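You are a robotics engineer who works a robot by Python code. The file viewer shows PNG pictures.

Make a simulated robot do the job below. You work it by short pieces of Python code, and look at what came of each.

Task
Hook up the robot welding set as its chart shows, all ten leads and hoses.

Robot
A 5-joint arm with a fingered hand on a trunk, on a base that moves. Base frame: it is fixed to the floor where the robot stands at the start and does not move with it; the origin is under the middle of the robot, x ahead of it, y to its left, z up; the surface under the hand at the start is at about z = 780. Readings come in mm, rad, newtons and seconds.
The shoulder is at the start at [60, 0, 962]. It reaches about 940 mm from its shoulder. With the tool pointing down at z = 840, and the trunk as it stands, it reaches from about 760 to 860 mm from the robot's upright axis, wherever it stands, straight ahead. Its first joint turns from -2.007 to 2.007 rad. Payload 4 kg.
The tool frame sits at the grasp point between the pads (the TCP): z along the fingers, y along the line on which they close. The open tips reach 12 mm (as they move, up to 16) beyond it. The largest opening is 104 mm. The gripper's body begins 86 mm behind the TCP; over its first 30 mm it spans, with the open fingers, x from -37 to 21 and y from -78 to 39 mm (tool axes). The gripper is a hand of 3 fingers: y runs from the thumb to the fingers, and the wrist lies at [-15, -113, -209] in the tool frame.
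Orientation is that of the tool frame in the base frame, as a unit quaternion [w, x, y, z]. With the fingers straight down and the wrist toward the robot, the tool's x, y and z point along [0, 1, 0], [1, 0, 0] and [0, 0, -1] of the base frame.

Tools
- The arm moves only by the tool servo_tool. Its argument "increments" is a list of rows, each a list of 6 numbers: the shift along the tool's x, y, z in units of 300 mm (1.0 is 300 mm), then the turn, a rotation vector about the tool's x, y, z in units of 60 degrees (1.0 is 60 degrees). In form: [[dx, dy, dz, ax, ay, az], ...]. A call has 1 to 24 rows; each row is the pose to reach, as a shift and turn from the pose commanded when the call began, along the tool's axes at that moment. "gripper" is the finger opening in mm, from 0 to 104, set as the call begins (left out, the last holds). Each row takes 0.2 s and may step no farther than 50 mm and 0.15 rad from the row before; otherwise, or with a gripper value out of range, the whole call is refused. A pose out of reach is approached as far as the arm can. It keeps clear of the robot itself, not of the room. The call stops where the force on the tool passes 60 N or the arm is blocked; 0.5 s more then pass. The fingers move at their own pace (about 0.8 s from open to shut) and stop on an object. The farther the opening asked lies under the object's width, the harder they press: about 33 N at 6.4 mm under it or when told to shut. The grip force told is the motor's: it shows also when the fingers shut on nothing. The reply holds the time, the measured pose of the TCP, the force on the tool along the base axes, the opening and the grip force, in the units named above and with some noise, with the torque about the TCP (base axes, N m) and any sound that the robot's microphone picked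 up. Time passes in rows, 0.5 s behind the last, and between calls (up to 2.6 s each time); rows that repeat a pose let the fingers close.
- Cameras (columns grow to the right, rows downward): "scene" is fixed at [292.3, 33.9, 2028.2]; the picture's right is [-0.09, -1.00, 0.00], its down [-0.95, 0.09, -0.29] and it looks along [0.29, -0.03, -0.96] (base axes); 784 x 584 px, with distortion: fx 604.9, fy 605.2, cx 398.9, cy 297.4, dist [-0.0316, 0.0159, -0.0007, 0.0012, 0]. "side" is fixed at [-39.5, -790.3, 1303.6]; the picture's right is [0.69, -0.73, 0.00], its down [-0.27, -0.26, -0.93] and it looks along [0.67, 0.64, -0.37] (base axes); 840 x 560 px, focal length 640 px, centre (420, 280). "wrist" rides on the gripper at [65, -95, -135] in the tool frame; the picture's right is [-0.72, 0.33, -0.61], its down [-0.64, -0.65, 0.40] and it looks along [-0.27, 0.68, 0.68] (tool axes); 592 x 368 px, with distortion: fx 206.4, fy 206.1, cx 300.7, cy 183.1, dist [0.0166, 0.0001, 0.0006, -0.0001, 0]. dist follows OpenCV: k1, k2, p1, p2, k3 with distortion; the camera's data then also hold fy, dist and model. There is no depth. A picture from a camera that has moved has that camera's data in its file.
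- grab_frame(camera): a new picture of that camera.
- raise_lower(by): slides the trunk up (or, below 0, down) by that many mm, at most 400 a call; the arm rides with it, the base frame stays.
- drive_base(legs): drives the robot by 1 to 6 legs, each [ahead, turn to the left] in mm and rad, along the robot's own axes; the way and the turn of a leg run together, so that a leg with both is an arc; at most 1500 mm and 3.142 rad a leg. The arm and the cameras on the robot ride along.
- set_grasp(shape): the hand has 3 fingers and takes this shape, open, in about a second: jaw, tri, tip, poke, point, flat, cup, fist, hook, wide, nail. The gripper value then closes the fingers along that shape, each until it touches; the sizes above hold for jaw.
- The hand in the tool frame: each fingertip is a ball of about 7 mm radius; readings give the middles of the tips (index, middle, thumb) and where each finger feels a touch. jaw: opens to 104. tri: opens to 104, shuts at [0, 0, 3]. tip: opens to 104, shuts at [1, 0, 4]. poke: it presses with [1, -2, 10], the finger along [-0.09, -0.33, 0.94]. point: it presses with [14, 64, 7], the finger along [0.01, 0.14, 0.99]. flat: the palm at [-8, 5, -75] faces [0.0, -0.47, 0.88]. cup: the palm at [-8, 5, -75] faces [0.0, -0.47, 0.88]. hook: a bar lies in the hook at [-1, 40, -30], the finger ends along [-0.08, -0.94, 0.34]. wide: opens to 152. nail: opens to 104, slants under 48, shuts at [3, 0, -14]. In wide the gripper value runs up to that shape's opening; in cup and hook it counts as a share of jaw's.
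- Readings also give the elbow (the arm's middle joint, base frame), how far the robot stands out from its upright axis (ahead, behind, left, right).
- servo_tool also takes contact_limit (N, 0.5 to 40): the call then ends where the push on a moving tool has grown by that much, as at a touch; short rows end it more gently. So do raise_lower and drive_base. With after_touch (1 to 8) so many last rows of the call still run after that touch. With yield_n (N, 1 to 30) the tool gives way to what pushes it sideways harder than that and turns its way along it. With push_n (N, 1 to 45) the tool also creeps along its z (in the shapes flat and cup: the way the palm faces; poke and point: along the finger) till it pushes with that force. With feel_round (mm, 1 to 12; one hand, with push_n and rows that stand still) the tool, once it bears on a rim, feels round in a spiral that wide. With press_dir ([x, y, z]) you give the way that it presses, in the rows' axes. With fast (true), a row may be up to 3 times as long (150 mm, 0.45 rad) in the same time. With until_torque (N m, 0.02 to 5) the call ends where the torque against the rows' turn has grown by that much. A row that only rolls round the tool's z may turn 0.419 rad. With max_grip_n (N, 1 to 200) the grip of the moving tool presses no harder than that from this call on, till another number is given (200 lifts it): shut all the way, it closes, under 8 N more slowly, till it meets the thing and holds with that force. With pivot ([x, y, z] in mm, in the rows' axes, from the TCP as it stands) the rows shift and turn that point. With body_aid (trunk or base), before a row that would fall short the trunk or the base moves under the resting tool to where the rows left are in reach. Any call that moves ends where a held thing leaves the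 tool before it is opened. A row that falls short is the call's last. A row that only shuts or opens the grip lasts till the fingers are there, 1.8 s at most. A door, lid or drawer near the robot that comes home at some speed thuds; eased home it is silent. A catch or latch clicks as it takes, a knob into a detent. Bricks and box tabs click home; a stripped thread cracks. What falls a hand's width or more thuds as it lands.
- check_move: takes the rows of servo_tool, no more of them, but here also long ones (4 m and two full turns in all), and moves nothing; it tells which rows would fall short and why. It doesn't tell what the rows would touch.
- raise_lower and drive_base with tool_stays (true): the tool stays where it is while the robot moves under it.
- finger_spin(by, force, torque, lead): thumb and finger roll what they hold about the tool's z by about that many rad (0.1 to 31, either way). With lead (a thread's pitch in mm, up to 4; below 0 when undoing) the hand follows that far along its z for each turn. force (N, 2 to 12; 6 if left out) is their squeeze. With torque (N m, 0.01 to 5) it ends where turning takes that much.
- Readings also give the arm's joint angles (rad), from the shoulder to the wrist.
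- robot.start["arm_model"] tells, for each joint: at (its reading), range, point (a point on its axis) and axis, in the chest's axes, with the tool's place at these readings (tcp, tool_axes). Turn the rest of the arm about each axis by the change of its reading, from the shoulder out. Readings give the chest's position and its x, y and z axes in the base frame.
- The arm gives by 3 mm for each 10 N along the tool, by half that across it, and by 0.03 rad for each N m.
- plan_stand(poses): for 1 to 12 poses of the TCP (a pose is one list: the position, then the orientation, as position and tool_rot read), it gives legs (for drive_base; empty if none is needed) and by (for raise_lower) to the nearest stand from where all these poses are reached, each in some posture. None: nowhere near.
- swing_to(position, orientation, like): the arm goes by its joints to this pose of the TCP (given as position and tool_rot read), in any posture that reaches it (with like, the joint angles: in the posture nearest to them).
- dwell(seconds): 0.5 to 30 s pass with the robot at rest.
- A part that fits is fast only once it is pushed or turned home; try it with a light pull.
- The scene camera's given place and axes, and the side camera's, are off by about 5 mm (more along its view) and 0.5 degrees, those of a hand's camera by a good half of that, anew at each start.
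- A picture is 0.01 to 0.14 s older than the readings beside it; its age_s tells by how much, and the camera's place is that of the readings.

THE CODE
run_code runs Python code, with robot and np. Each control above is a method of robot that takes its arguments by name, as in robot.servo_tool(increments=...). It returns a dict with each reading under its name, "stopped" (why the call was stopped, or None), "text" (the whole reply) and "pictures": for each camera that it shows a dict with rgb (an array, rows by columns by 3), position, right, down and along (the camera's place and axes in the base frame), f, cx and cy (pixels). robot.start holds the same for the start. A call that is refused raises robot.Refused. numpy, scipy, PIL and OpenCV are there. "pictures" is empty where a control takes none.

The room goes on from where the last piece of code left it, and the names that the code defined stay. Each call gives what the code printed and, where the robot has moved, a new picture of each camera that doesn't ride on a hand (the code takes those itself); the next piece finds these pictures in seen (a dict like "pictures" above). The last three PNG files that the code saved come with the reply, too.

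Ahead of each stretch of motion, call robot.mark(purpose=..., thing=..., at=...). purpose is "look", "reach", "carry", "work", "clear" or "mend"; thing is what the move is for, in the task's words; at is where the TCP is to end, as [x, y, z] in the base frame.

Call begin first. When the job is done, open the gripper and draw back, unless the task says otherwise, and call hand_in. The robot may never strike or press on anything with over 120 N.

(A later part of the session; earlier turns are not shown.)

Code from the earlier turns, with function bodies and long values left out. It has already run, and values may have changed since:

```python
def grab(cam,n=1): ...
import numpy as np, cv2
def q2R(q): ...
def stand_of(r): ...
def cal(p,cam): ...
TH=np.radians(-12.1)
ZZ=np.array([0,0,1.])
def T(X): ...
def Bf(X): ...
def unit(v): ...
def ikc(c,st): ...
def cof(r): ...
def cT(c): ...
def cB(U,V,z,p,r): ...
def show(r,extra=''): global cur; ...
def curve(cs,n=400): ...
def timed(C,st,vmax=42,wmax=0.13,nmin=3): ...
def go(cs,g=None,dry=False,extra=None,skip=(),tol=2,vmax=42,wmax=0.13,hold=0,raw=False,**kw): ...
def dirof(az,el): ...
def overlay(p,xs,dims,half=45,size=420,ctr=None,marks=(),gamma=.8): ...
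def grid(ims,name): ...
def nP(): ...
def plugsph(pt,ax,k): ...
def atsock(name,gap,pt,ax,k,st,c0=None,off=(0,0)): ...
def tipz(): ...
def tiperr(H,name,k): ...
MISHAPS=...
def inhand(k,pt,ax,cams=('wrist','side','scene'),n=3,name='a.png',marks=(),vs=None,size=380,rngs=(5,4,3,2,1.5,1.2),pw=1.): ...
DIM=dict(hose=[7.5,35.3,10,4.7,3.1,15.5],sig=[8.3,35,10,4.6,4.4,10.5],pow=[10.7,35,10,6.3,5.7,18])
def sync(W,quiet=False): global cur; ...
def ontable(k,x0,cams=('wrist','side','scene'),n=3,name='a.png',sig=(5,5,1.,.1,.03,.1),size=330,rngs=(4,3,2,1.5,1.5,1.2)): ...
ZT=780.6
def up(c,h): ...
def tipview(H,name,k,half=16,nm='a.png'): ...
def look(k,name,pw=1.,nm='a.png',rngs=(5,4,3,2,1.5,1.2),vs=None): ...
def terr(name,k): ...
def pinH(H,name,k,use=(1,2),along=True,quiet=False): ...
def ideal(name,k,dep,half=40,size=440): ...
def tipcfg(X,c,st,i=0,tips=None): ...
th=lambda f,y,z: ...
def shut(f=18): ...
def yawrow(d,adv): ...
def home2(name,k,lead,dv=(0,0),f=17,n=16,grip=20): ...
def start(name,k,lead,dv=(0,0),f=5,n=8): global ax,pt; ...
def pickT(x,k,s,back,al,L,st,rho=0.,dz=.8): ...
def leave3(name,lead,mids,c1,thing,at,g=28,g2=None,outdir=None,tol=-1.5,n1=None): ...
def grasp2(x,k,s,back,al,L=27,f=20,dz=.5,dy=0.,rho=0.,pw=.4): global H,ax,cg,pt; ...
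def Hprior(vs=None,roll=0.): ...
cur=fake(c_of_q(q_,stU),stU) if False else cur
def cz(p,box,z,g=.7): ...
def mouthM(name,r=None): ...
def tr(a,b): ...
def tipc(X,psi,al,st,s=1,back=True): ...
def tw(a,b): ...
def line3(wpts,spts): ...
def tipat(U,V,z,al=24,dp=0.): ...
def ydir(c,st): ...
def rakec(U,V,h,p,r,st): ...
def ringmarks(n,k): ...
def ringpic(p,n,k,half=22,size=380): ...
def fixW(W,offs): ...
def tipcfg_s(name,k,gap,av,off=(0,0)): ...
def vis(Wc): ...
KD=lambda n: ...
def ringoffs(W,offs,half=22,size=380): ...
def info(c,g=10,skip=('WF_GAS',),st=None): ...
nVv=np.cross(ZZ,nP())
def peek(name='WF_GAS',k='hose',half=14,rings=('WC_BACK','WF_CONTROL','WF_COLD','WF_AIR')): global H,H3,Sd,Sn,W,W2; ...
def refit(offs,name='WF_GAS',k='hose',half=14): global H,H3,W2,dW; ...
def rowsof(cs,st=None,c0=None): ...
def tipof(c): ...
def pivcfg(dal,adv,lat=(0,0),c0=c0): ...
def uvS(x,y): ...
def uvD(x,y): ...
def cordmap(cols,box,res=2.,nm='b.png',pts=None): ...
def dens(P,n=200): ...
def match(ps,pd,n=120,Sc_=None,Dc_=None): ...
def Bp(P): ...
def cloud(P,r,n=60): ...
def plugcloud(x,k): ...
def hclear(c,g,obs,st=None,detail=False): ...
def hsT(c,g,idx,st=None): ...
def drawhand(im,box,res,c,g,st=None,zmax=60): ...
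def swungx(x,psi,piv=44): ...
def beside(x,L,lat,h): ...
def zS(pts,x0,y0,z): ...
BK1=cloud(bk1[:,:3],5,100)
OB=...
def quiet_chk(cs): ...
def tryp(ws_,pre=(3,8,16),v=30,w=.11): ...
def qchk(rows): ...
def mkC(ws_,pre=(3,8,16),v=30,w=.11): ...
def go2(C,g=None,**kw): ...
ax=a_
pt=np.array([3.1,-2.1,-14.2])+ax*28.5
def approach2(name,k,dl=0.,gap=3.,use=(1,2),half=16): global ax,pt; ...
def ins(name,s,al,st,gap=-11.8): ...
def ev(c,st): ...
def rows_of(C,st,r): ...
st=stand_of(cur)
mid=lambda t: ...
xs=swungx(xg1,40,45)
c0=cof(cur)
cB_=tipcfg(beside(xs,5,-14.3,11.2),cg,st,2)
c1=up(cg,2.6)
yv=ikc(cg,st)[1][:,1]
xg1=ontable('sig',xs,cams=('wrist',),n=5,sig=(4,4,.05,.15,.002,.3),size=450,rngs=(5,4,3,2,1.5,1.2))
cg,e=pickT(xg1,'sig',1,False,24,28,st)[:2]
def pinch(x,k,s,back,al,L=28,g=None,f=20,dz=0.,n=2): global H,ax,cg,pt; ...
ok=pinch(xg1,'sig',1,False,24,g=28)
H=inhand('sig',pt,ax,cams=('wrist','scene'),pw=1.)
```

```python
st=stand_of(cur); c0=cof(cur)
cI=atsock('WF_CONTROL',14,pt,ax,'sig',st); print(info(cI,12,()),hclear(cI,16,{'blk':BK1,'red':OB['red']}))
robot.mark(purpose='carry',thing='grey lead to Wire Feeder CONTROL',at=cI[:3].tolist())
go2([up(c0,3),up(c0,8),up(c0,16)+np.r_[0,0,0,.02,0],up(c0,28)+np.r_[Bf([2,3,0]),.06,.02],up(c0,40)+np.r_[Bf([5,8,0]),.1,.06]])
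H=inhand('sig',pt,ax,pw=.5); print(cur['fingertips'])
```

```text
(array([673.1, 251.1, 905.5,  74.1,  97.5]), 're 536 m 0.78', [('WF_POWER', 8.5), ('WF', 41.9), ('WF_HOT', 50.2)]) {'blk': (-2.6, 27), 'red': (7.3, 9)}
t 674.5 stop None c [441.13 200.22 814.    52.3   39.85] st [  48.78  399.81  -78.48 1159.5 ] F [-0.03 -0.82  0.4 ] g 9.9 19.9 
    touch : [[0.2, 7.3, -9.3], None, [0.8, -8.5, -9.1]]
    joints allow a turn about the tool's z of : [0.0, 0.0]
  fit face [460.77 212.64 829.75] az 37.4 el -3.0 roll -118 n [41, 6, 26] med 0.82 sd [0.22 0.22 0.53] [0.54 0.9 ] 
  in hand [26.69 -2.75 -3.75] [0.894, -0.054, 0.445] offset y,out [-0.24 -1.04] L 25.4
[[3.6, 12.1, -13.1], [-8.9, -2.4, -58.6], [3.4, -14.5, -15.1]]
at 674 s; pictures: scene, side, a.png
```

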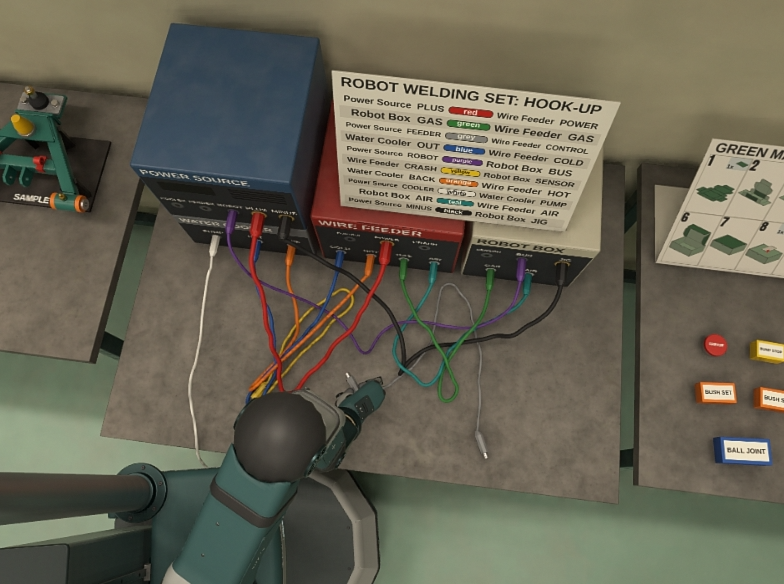

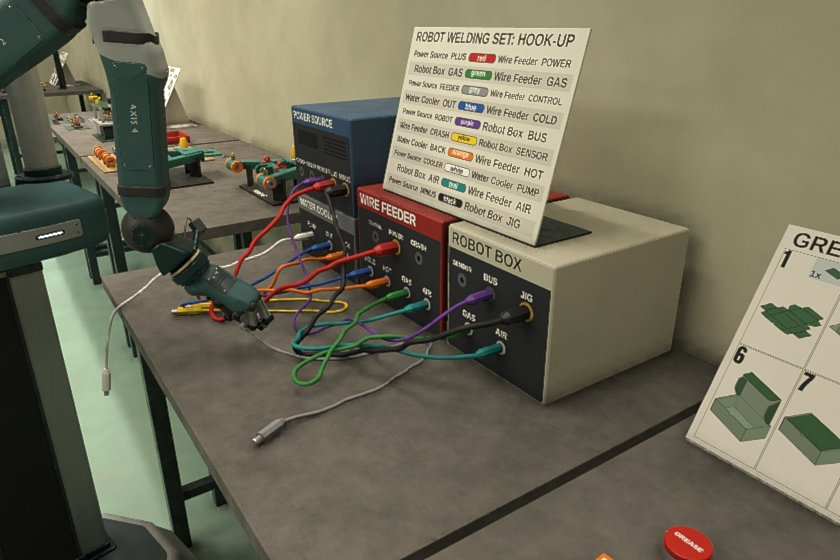

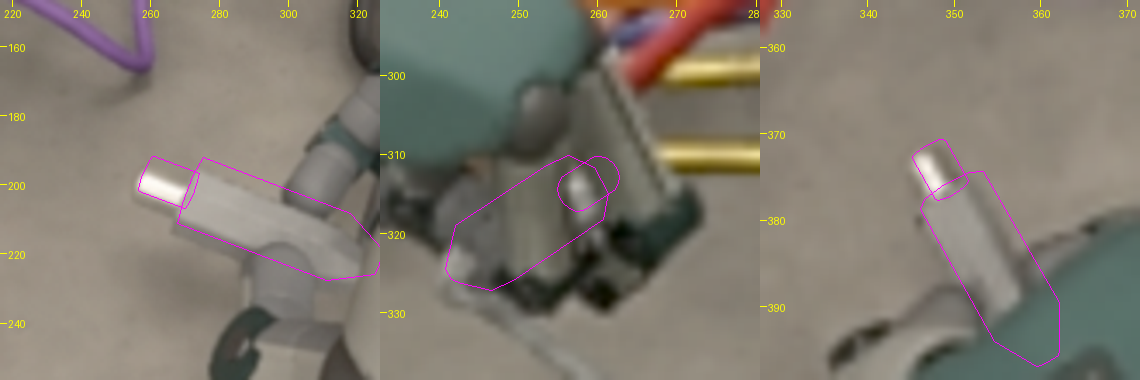

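```python
ax=unit(np.array([.91,-.085,.41])); pt=np.array([3.5,-1.2,-14.1])+ax*26
c0=cof(cur); cI=atsock('WF_CONTROL',14,pt,ax,'sig',st); cJ=up(cI,26)
ws=[cB(470,225,885,61,55),cB(550,245,945,69,78),cB(625,252,960,73,93),cJ]
C=list(timed(curve([c0]+ws),st,32,.12)); print(len(C),[min((v[0],k) for k,v in hclear(c,16,OB).items()) for c in C])
go(C,raw=True,extra=plugsph(pt,ax,'sig'),tol=2)
H3=H=look('sig','WF_CONTROL',pw=.4); print(cur['fingertips'])
```

```text
12 [(55.7, 'teal'), (62.6, 'teal'), (59.9, 'red'), (55.8, 'red'), (53.9, 'red'), (49.7, 'red'), (47.4, 'red'), (35.5, 'blk1'), (17.4, 'blk'), (5.3, 'blk'), (-0.5, 'blk'), (1.7, 'blk')]
rows 12 clear [('WF', 12.9), ('WF_POWER', 21.1), ('tips', 49.7), ('table', 50.3)] margin 0.13
t 677.2 stop None c [675.6  251.92 929.3   73.88  97.36] st [  48.85  399.93  -78.48 1159.5 ] F [-0.21 -0.45  0.7 ] g 10.2 19.7 
    touch : [[-0.3, 7.1, -9.2], None, [1.6, -9.3, -11.0]]
    joints allow a turn about the tool's z of : [0.0, -0.349]
   err [ 2.27 -0.72 -0.48  0.2  -0.21]
  rings ['WF_CONTROL', 'WF_CRASH'] shift [-1.71 -0.79 -0.25] [-0.01  0.06  0.02] res 0.18
  fit face [697.86 251.19 940.34] az 9.4 el -2.2 roll -133 n [86, 13, 0] med 0.76 sd [0.19 0.07 0.57] [0.29 1.79] 
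  in hand [24.92 -7.73  0.15] [0.835, -0.19, 0.517] offset y,out [-0.49  0.45] L 27.5
  tip-socket [-13.15   8.2   23.92] ang [ 9.58 -2.17]
[[4.0, 9.9, -14.4], [-8.9, -2.4, -58.6], [0.5, -14.0, -14.5]]
at 679 s; pictures: scene, side, a.png
```

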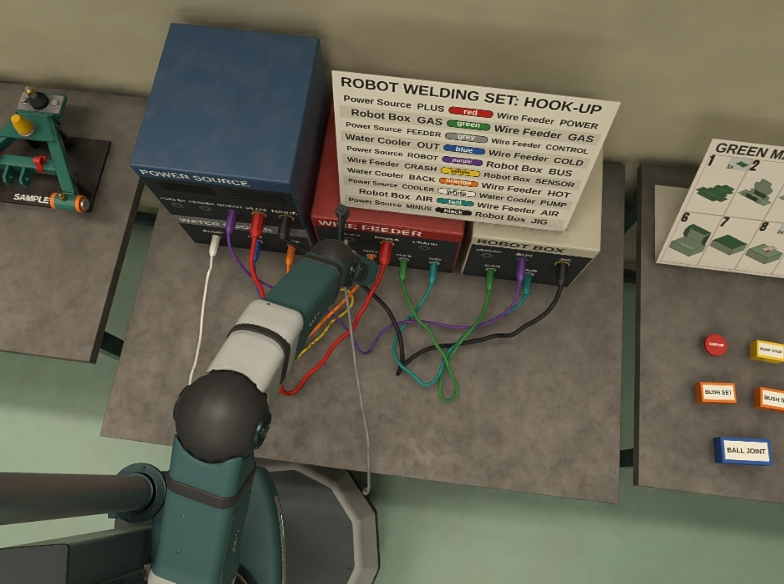

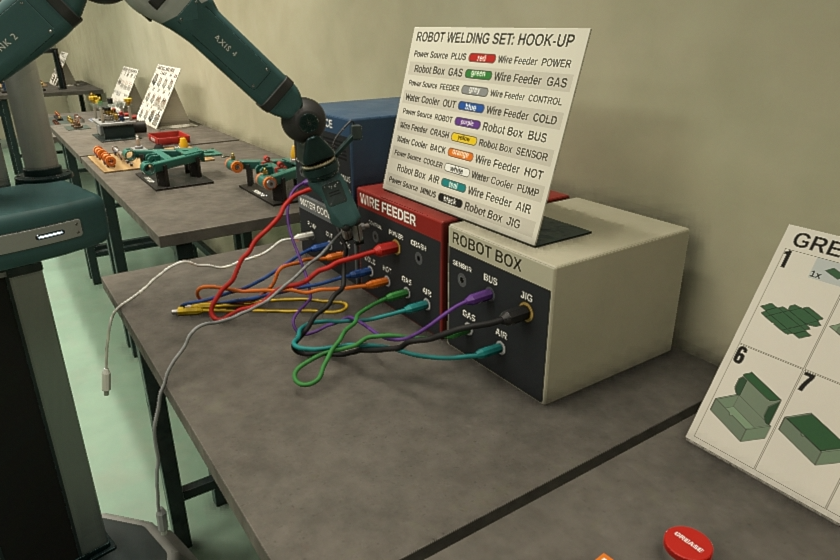

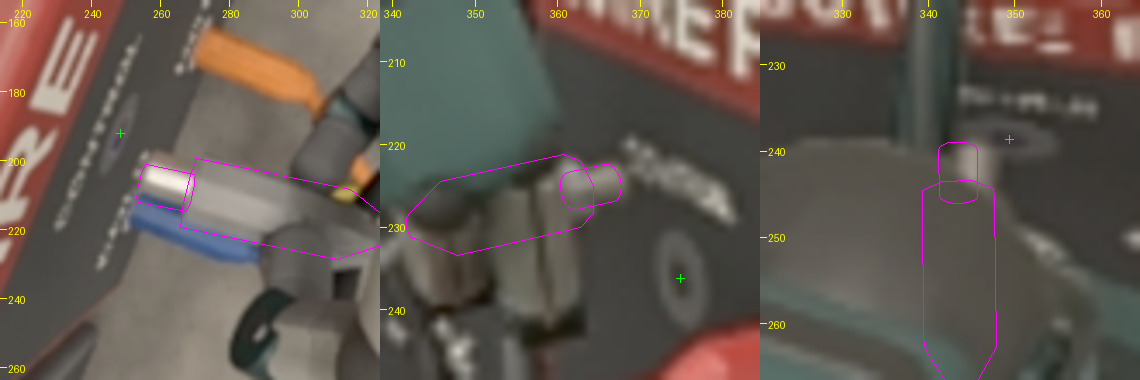

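```python
MISHAPS.append("grey lead's free plug also swung off the table's front edge and hung by its cord")
vs=H3[3]; sync(vs[0][0],True)
ax=unit(np.array([.89,-.13,.43])); pt=np.array([2.3,-2.,-14.4])+ax*27
H3=H=look('sig','WF_CONTROL',pw=1.,vs=vs,rngs=(2.5,2,1.5,1.2,1.2),nm='b.png')
H=pinH(H3,'WF_CONTROL','sig',use=(0,1,2),along=False)
ctr=H[2][:3]+dirof(*H[2][3:5])*2
grid([[overlay(cal(p,c),[H[2]],[DIM['sig']],half=22,size=420,ctr=ctr,gamma=.7) for p,c in vs],[overlay(cal(p,c),[],[],half=22,size=420,ctr=ctr,gamma=.7) for p,c in vs]],'a.png')
```

```text
fit face [698.83 251.27 942.29] az 8.6 el -0.0 roll -176 n [89, 11, 0] med 0.95 sd [0.21 0.07 0.39] [0.3  1.56] 
  in hand [26.32 -9.06 -0.87] [0.852, -0.202, 0.483] offset y,out [-1.27 -0.14] L 28.5
  tip-socket [-12.15   8.12  26.31] ang [ 8.8  -0.02]
  stripe [-0.94 -0.84 -0.68 -0.52 -0.52] th -3
  stripe [ 0.04  0.09  0.04 -0.03 -0.03] th -69
  stripe [0.79 0.53 0.6  0.74 0.79] th -5
  pin shift [-0.    0.01 -0.06]
  pin total shift [ 0.42 -2.81 -2.18]
  tip-socket [-11.71   5.32  24.14] ang [ 8.8  -0.02]
at 679 s; pictures: b.png, a.png
```

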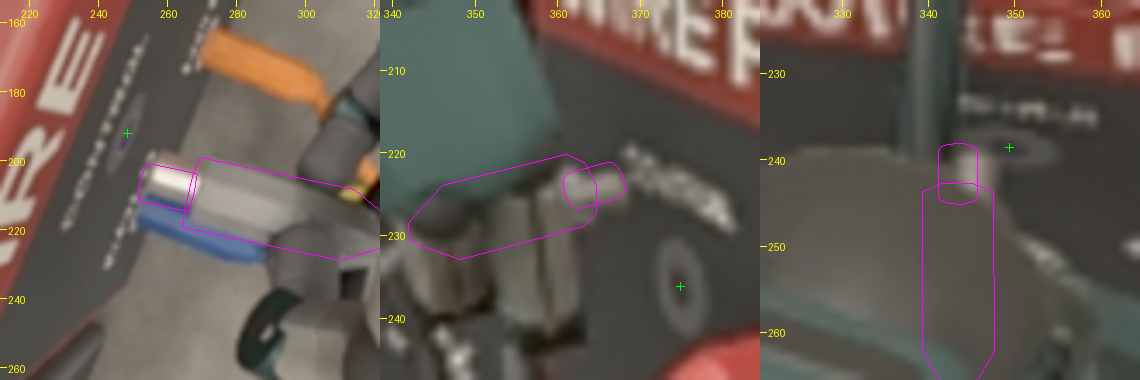

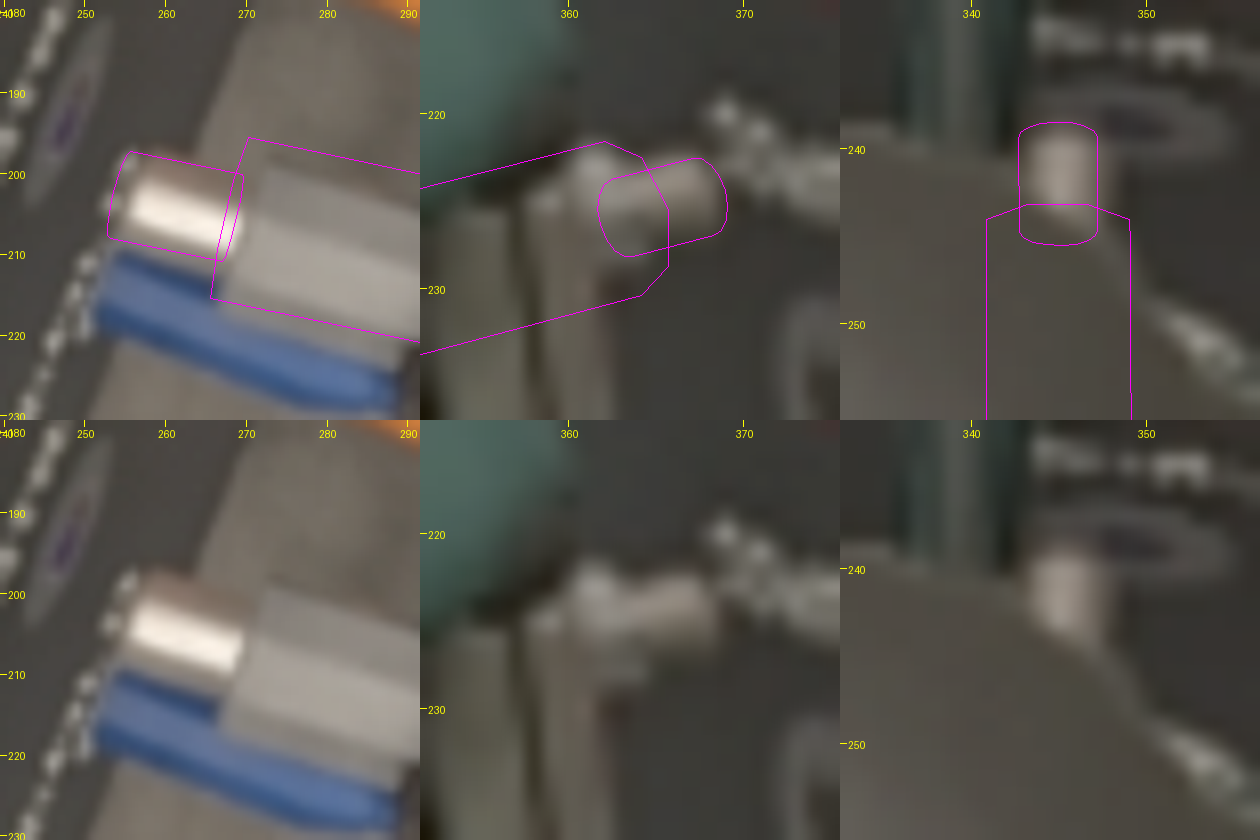

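```python
def fromtip(H,k,out=-1.0,dy=-.5,along=0.):
    """in-hand pose from the pin's tip and the pinch"""
    R=q2R(cur['tool_rot']); P=np.array(cur['position']); t_=np.array(cur['fingertips']); m=(t_[0]+t_[2])/2
    x=H[2]; tip=R.T@(x[:3]+dirof(x[3],x[4])*(DIM[k][5]+along)-P); a=unit(tip-m); o=unit(np.array([0,0,1.])-a*a[2]); m=m+o*out+np.array([0,dy,0])
    a=unit(tip-m); p=tip-a*DIM[k][5]; d=R@a; print('  axis',a.round(3),'L %.1f'%np.linalg.norm(p-m))
    return (p,a,np.r_[P+R@p,np.arctan2(d[1],d[0]),np.arcsin(d[2]),x[5]])+tuple(H[3:])
H=fromtip(H,'sig',along=-.7); tiperr(H,'WF_CONTROL','sig')
grid([[overlay(cal(p,c),[H[2]],[DIM['sig']],half=40,size=440,gamma=.7) for p,c in vs]],'a.png')
pt,ax=H[0],H[1]
for gap in (5,-11.8): c=atsock('WF_CONTROL',gap,pt,ax,'sig',st); print(info(c,12,('WF_CONTROL',)),hclear(c,16,{'blk':BK1,'red':OB['red']}))
```

```text
axis [ 0.85 -0.13  0.51] L 27.8
  tip-socket [-12.41   5.21  24.14] ang [ 6.34 -3.61]
(array([683.2, 251.8, 902.6,  70.6, 104.4]), 're 529 m 0.78', [('WF_POWER', 8.0), ('WF', 32.5), ('WF_HOT', 45.8)]) {'blk': (-4.3, 28), 'red': (7.9, 10)}
(array([700. , 251.7, 902.7,  70.6, 104.7]), 're 546 m 0.77', [('WF_POWER', 7.8), ('WF', 15.7), ('WF_HOT', 45.2)]) {'blk': (8.6, 30), 'red': (10.7, 10)}
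at 679 s; pictures: a.png
```

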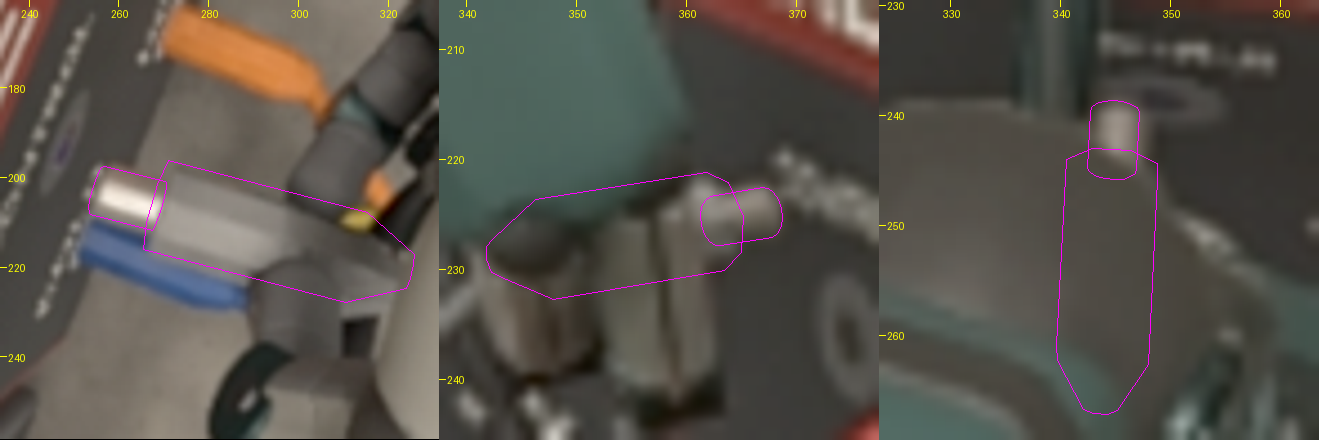

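```python
def see2(name,k,use=(0,1,2),half=18,along=0.,nm='a.png'):
    global H,H3
    H3=Hprior(roll=H[2][5]); tiperr(H3,name,k)
    H=pinH(H3,name,k,use,along=False); H=fromtip(H,k,along=along); tiperr(H,name,k); tipview(H,name,k,half=half,nm=nm); return terr(name,k)
c0=cof(cur); cp=atsock('WF_CONTROL',4.5,pt,ax,'sig',st)
go2([c0+(cp-c0)*np.array([u,t,t,t,t])@np.eye(5) if False else c0+(cp-c0)*t for t,u in ((.12,0),(.4,0),(.72,0),(.93,0),(1,0))])
e=see2('WF_CONTROL','sig')
```

```text
t 682.5 stop None c [684.03 251.27 902.5   70.78 104.58] st [  48.76  399.9   -78.48 1159.5 ] F [ 0.41 -0.94 -0.3 ] g 10.5 19.5 
    touch : [[1.0, 6.6, -8.4], None, [2.2, -9.4, -11.5]]
    joints allow a turn about the tool's z of : [0.0, 0.0]
  rings ['WF_CONTROL', 'WF_CRASH'] shift [-0.37 -0.4  -0.37] [-0.    0.03  0.03] res 0.17
  tip-socket [-4.36 -0.8   0.96] ang [-0.23 -0.18]
  stripe [-0.51 -0.36 -0.22 -0.09  0.09] th -4
  stripe [-0.08 -0.05  0.01  0.09  0.12] th -69
  stripe [-0.12 -0.07 -0.01  0.3   0.55] th -8
  pin shift [ 0.    0.05 -0.05]
  pin total shift [-0.02 -1.98 -1.54]
  tip-socket [-4.37 -2.77 -0.58] ang [-0.23 -0.18]
  axis [ 0.84 -0.07  0.53] L 26.9
  tip-socket [-4.37 -2.77 -0.58] ang [-2.02 -3.24]
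at 684 s; pictures: scene, side, a.png
```

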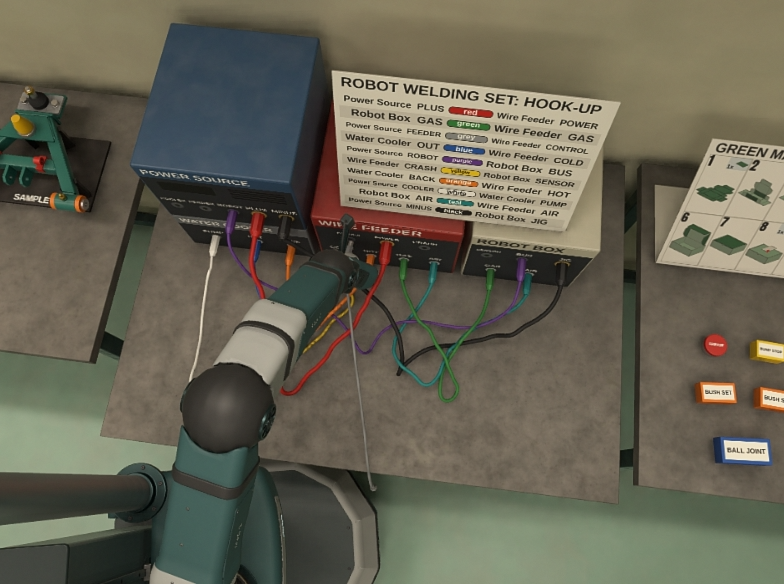

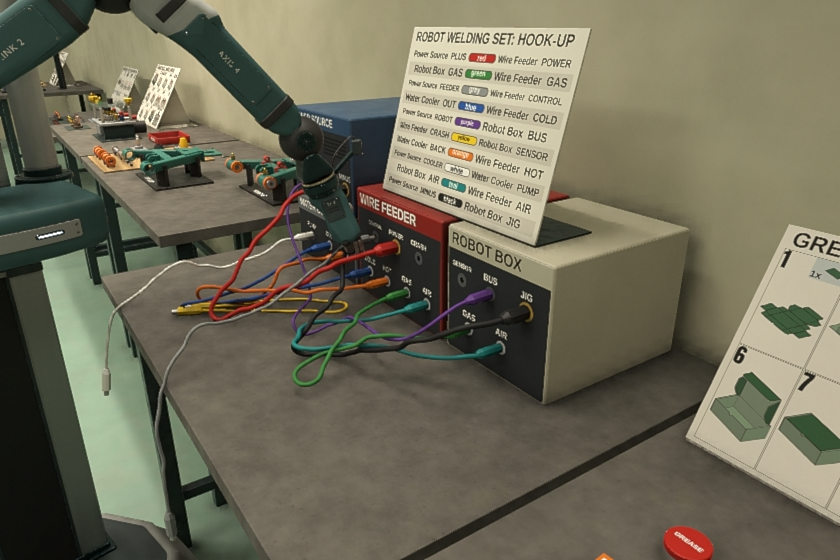

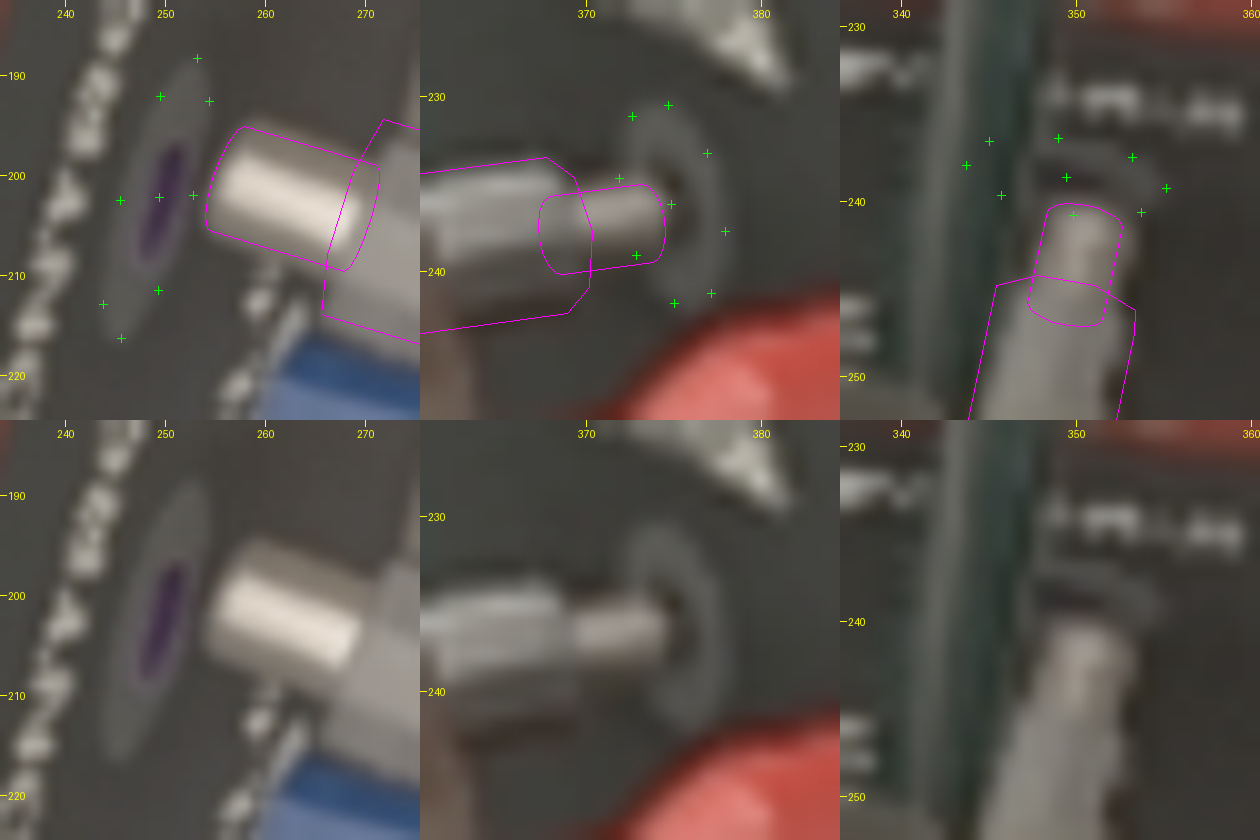

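```python
pt,ax=H[0],H[1]
show(robot.servo_tool(increments=[yawrow(nP()*1.8+nVv*2.9+ZZ*.3,0)]))
e=see2('WF_CONTROL','sig',nm='b.png')
if np.hypot(e[1],e[2])<1.8:
    e=start('WF_CONTROL','sig','grey',dv=(-e[1]*.7,-e[2]*.5),f=5); ideal('WF_CONTROL','sig',e[0]); print(mouthM('WF_CONTROL'))
```

```text
t 685.7 stop None c [686.37 252.28 903.5   70.78 104.72] st [  48.73  400.    -78.48 1159.5 ] F [-0.42  0.52  0.2 ] g 10.3 20.6 
    touch : [[0.7, 5.3, -8.8], None, [2.1, -10.5, -12.1]]
    joints allow a turn about the tool's z of : [0.0, 0.0]
  rings ['WF_CRASH'] shift [-0.47 -0.48  0.28] [0.03 0.03 0.02] res 0.16
  tip-socket [-2.93 -0.28 -1.12] ang [-2.02 -3.21]
  stripe [-0.16 -0.05  0.02  0.12  0.27] th -4
  stripe [ 0.16  0.12  0.03 -0.09 -0.18] th -71
  stripe [-0.24 -0.16 -0.07  0.06  0.19] th -9
  pin shift [-0.    0.   -0.01]
  pin total shift [ 0.    0.12 -0.05]
  tip-socket [-2.93 -0.16 -1.17] ang [-2.02 -3.21]
  axis [ 0.84 -0.07  0.53] L 26.9
  tip-socket [-2.93 -0.16 -1.17] ang [-1.84 -3.29]
t 687.5 stop None c [690.25 253.73 906.3   70.8  105.09] st [  48.44  399.94  -78.48 1159.5 ] F [-4.06  0.36 -0.4 ] g 10.4 19.7 
    touch : [[0.9, 6.1, -8.1], None, [2.0, -10.9, -11.6]]
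    joints allow a turn about the tool's z of : [0.0, 0.0]
from [-2.93 -0.16 -1.17] to [ 2.48  0.45 -0.55] F -4.1
(array([-4.06,  0.36, -0.4 ]), array([-0.01,  0.04,  0.02]))
at 688 s; pictures: scene, side, b.png, a.png
```

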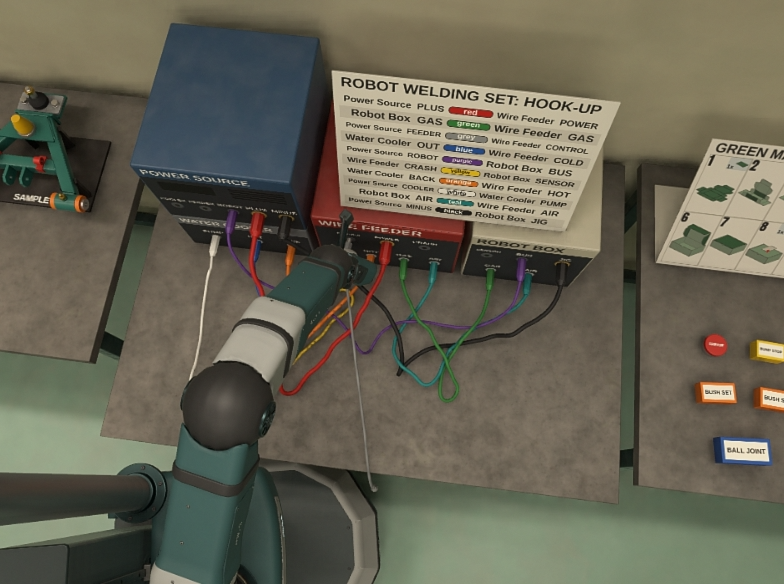

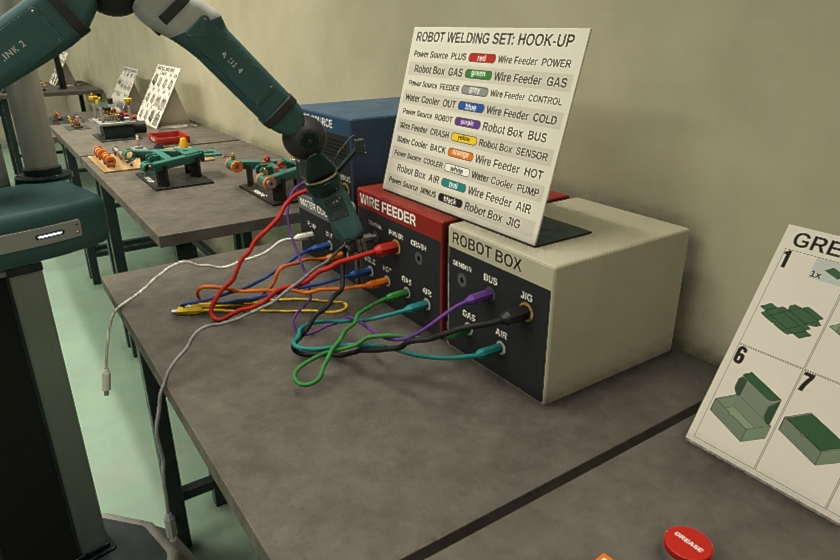

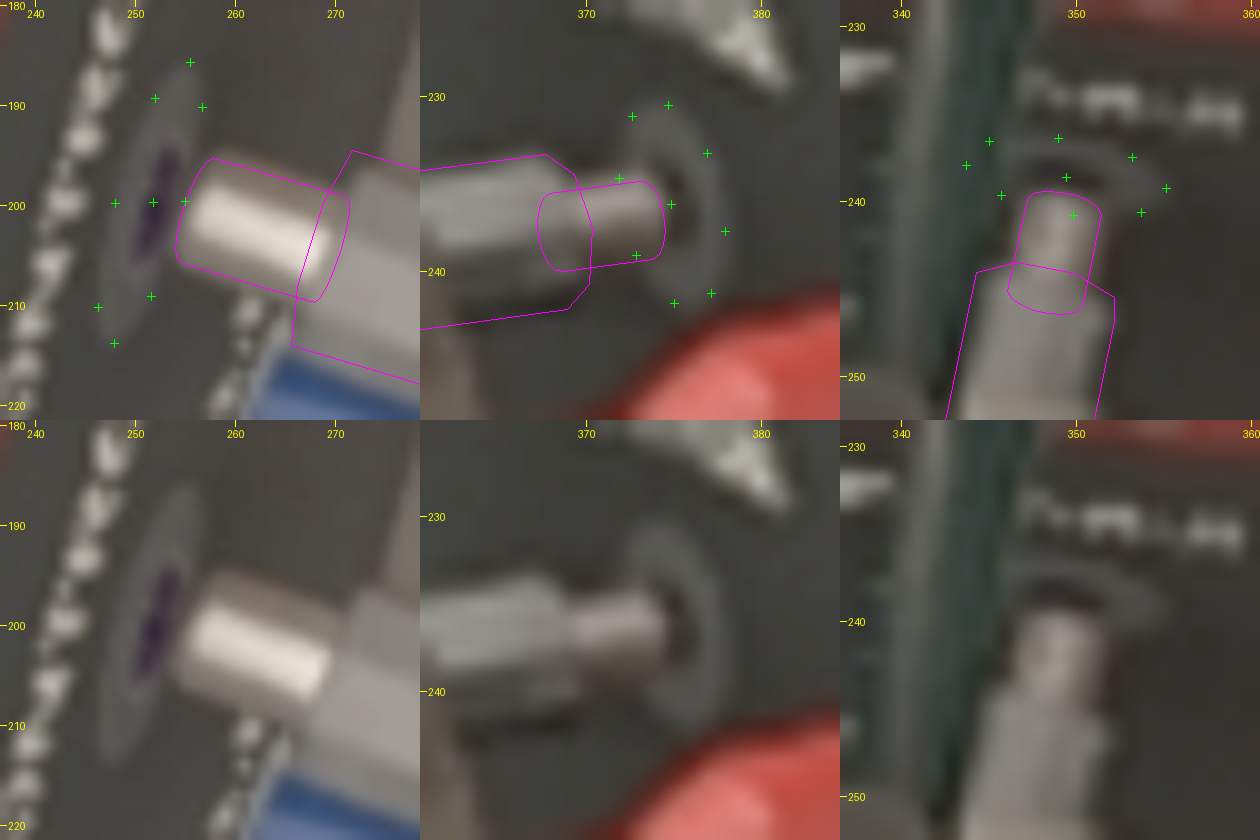

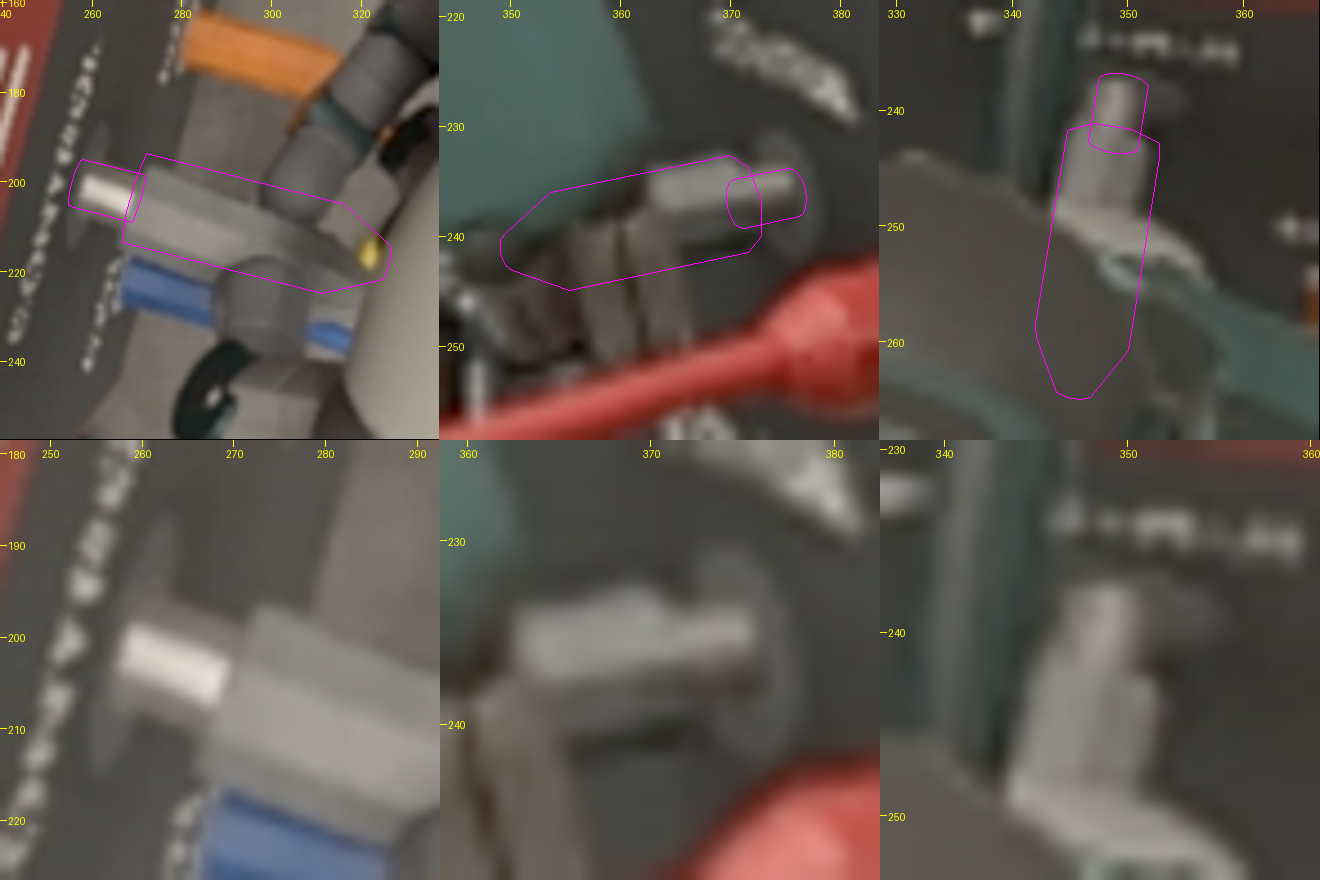

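```python
ok=home2('WF_CONTROL','sig','grey',(-2.6,-1.4),f=17,n=14,grip=24); print(ok,mouthM('WF_CONTROL'))
ideal('WF_CONTROL','sig',11.8)
```

```text
t 690.6 stop None c [698.95 249.86 905.7   70.69 104.5 ] st [  47.26  400.2   -78.48 1160.6 ] F [-13.37  -2.05   2.4 ] g 9.6 24.2 
    mean force : [-14.59, 2.6, 2.24]
    touch : [[-0.4, 6.6, -8.8], None, [-2.1, -8.7, -9.6]]
    joints allow a turn about the tool's z of : [0.0, 0.0]
depth [10.81 -3.72  1.38] [[4.0, 9.9, -14.4], [-8.9, -2.4, -58.6], [-0.9, -13.5, -15.6]]
False (array([-13.37,  -2.05,   2.4 ]), array([-0.02,  0.12, -0.  ]))
at 691 s; pictures: scene, side, a.png
```

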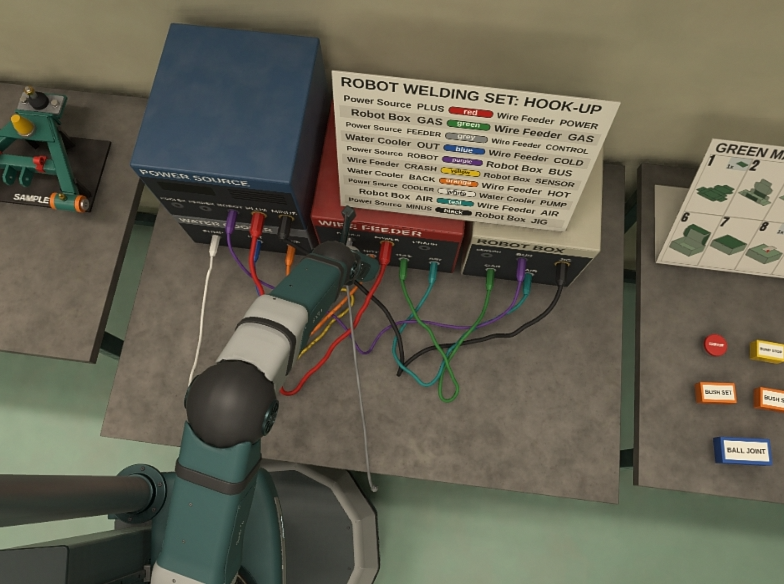

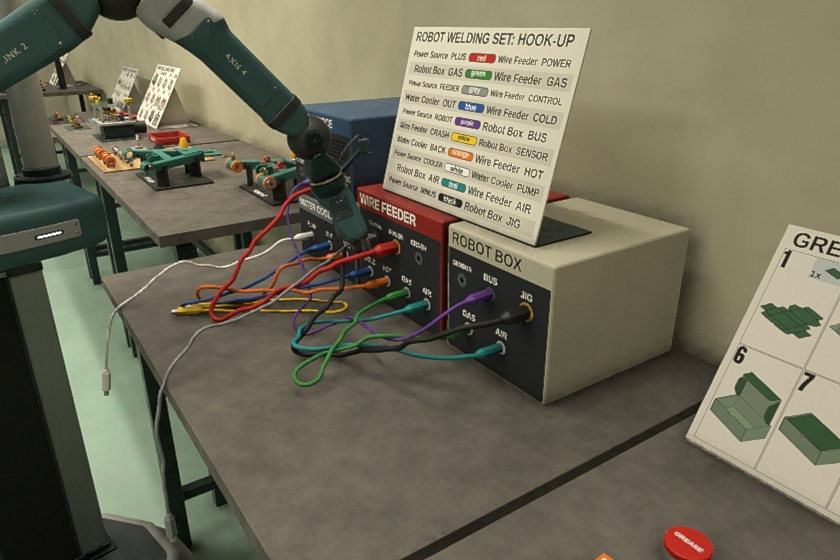

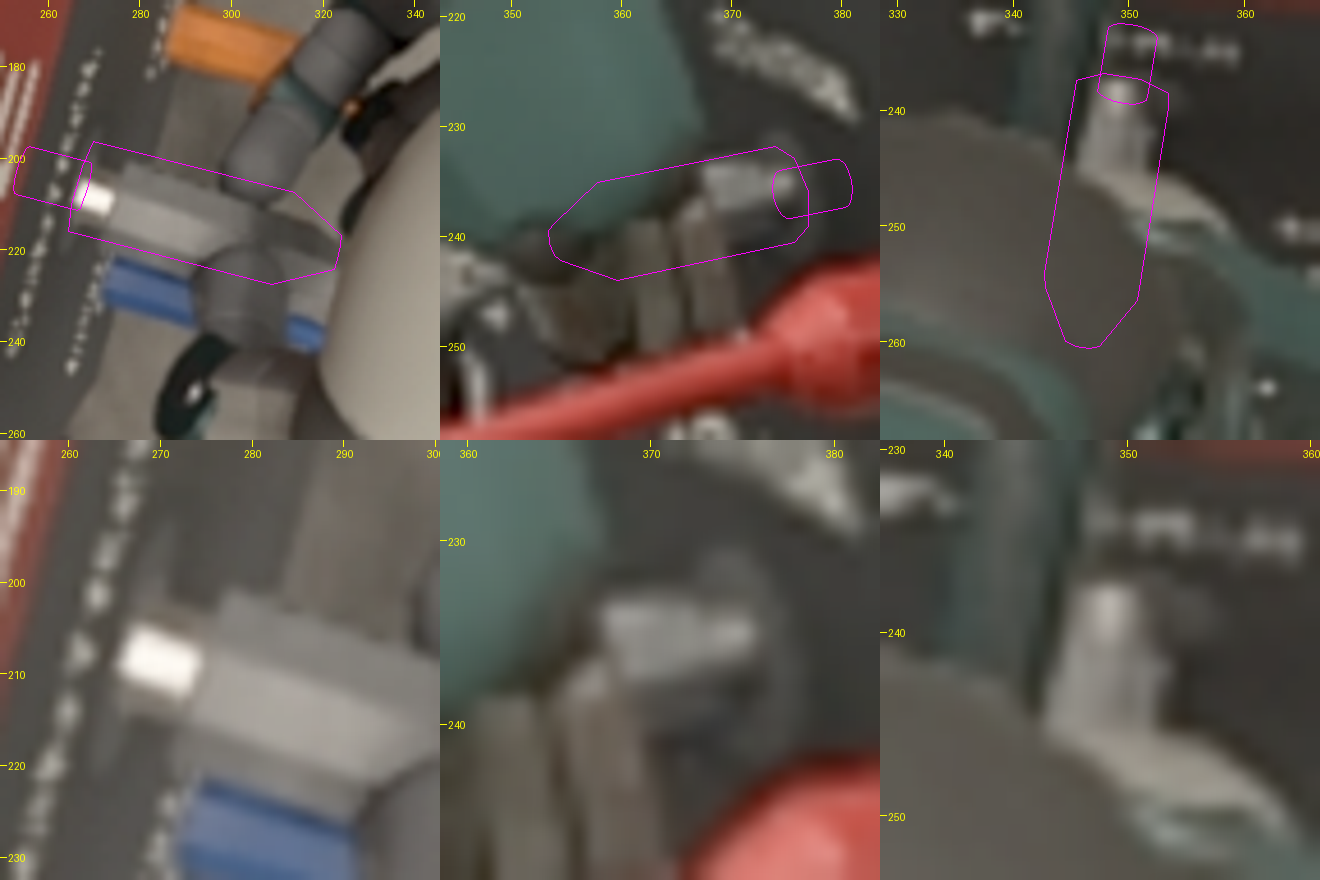

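```python
pt=pt-ax*5
ok=home2('WF_CONTROL','sig','grey',(0.,2.2),f=17,n=10,grip=27); print(ok,mouthM('WF_CONTROL'))
ideal('WF_CONTROL','sig',11.8)
```

```text
t 692.7 stop None c [700.22 249.22 906.5   70.88 104.67] st [  46.87  400.11  -78.48 1160.6 ] F [-15.57  -1.29   0.3 ] g 9.5 27.8 
    mean force : [-16.88, 2.14, -0.16]
    touch : [[-0.6, 7.5, -8.4], None, [-4.2, -8.8, -10.3]]
    joints allow a turn about the tool's z of : [0.0, 0.0]
depth [ 7.1  -4.32  2.36] [[2.6, 10.6, -14.3], [-8.9, -2.4, -58.6], [-0.9, -13.5, -15.6]]
False (array([-15.57,  -1.29,   0.3 ]), array([-0.02,  0.07,  0.05]))
at 693 s; pictures: scene, side, a.png
```

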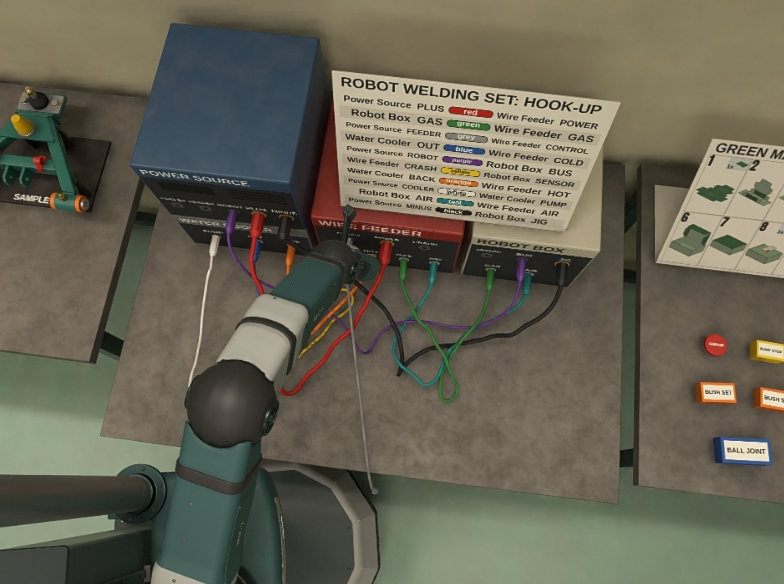

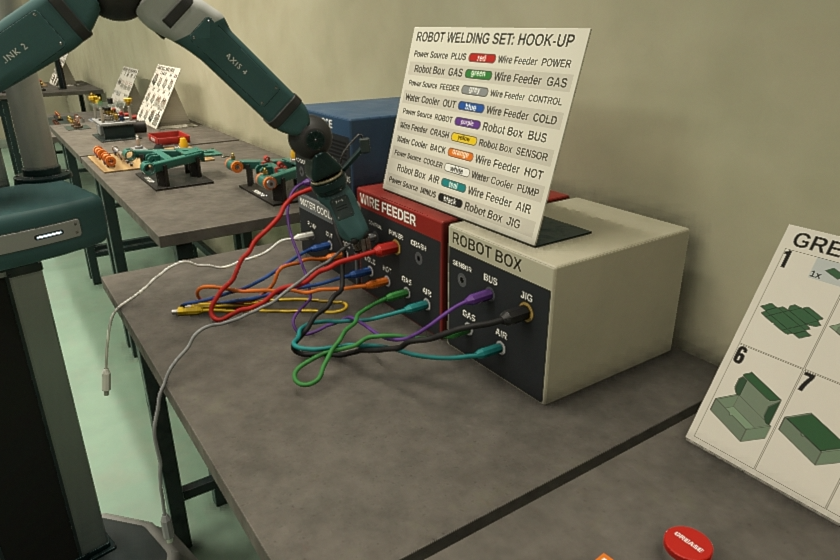

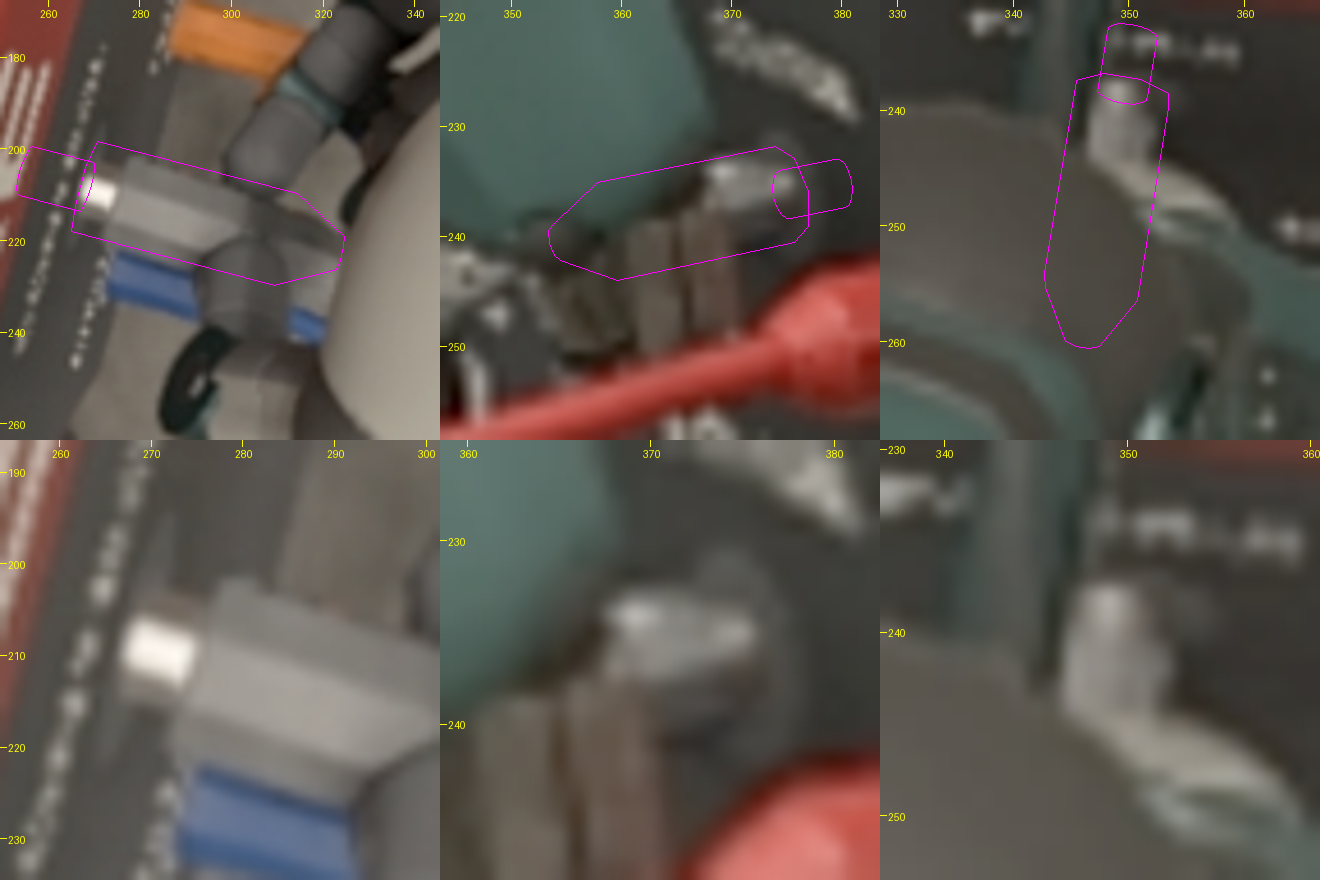

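```python
ok=home2('WF_CONTROL','sig','grey',(-.8,.9),f=22,n=10,grip=30); print(ok,mouthM('WF_CONTROL'))
ideal('WF_CONTROL','sig',11.8)
```

```text
t 695.0 stop None c [706.51 248.01 908.1   70.92 104.85] st [  45.98  399.51  -78.6  1160.9 ] F [-20.04  -4.81   2.5 ] g 8.7 30.2 
    mean force : [-17.37, -0.42, 0.45]
    touch : [[0.3, 7.5, -8.3], None, [-6.1, -9.2, -9.7]]
    joints allow a turn about the tool's z of : [0.0, 0.0]
    heard : snap
depth [13.38 -5.59  3.93] [[3.7, 11.7, -12.3], [-8.9, -2.4, -58.6], [-2.8, -13.1, -15.8]]
True (array([-20.04,  -4.81,   2.5 ]), array([0.04, 0.16, 0.03]))
at 695 s; pictures: scene, side, a.png
```

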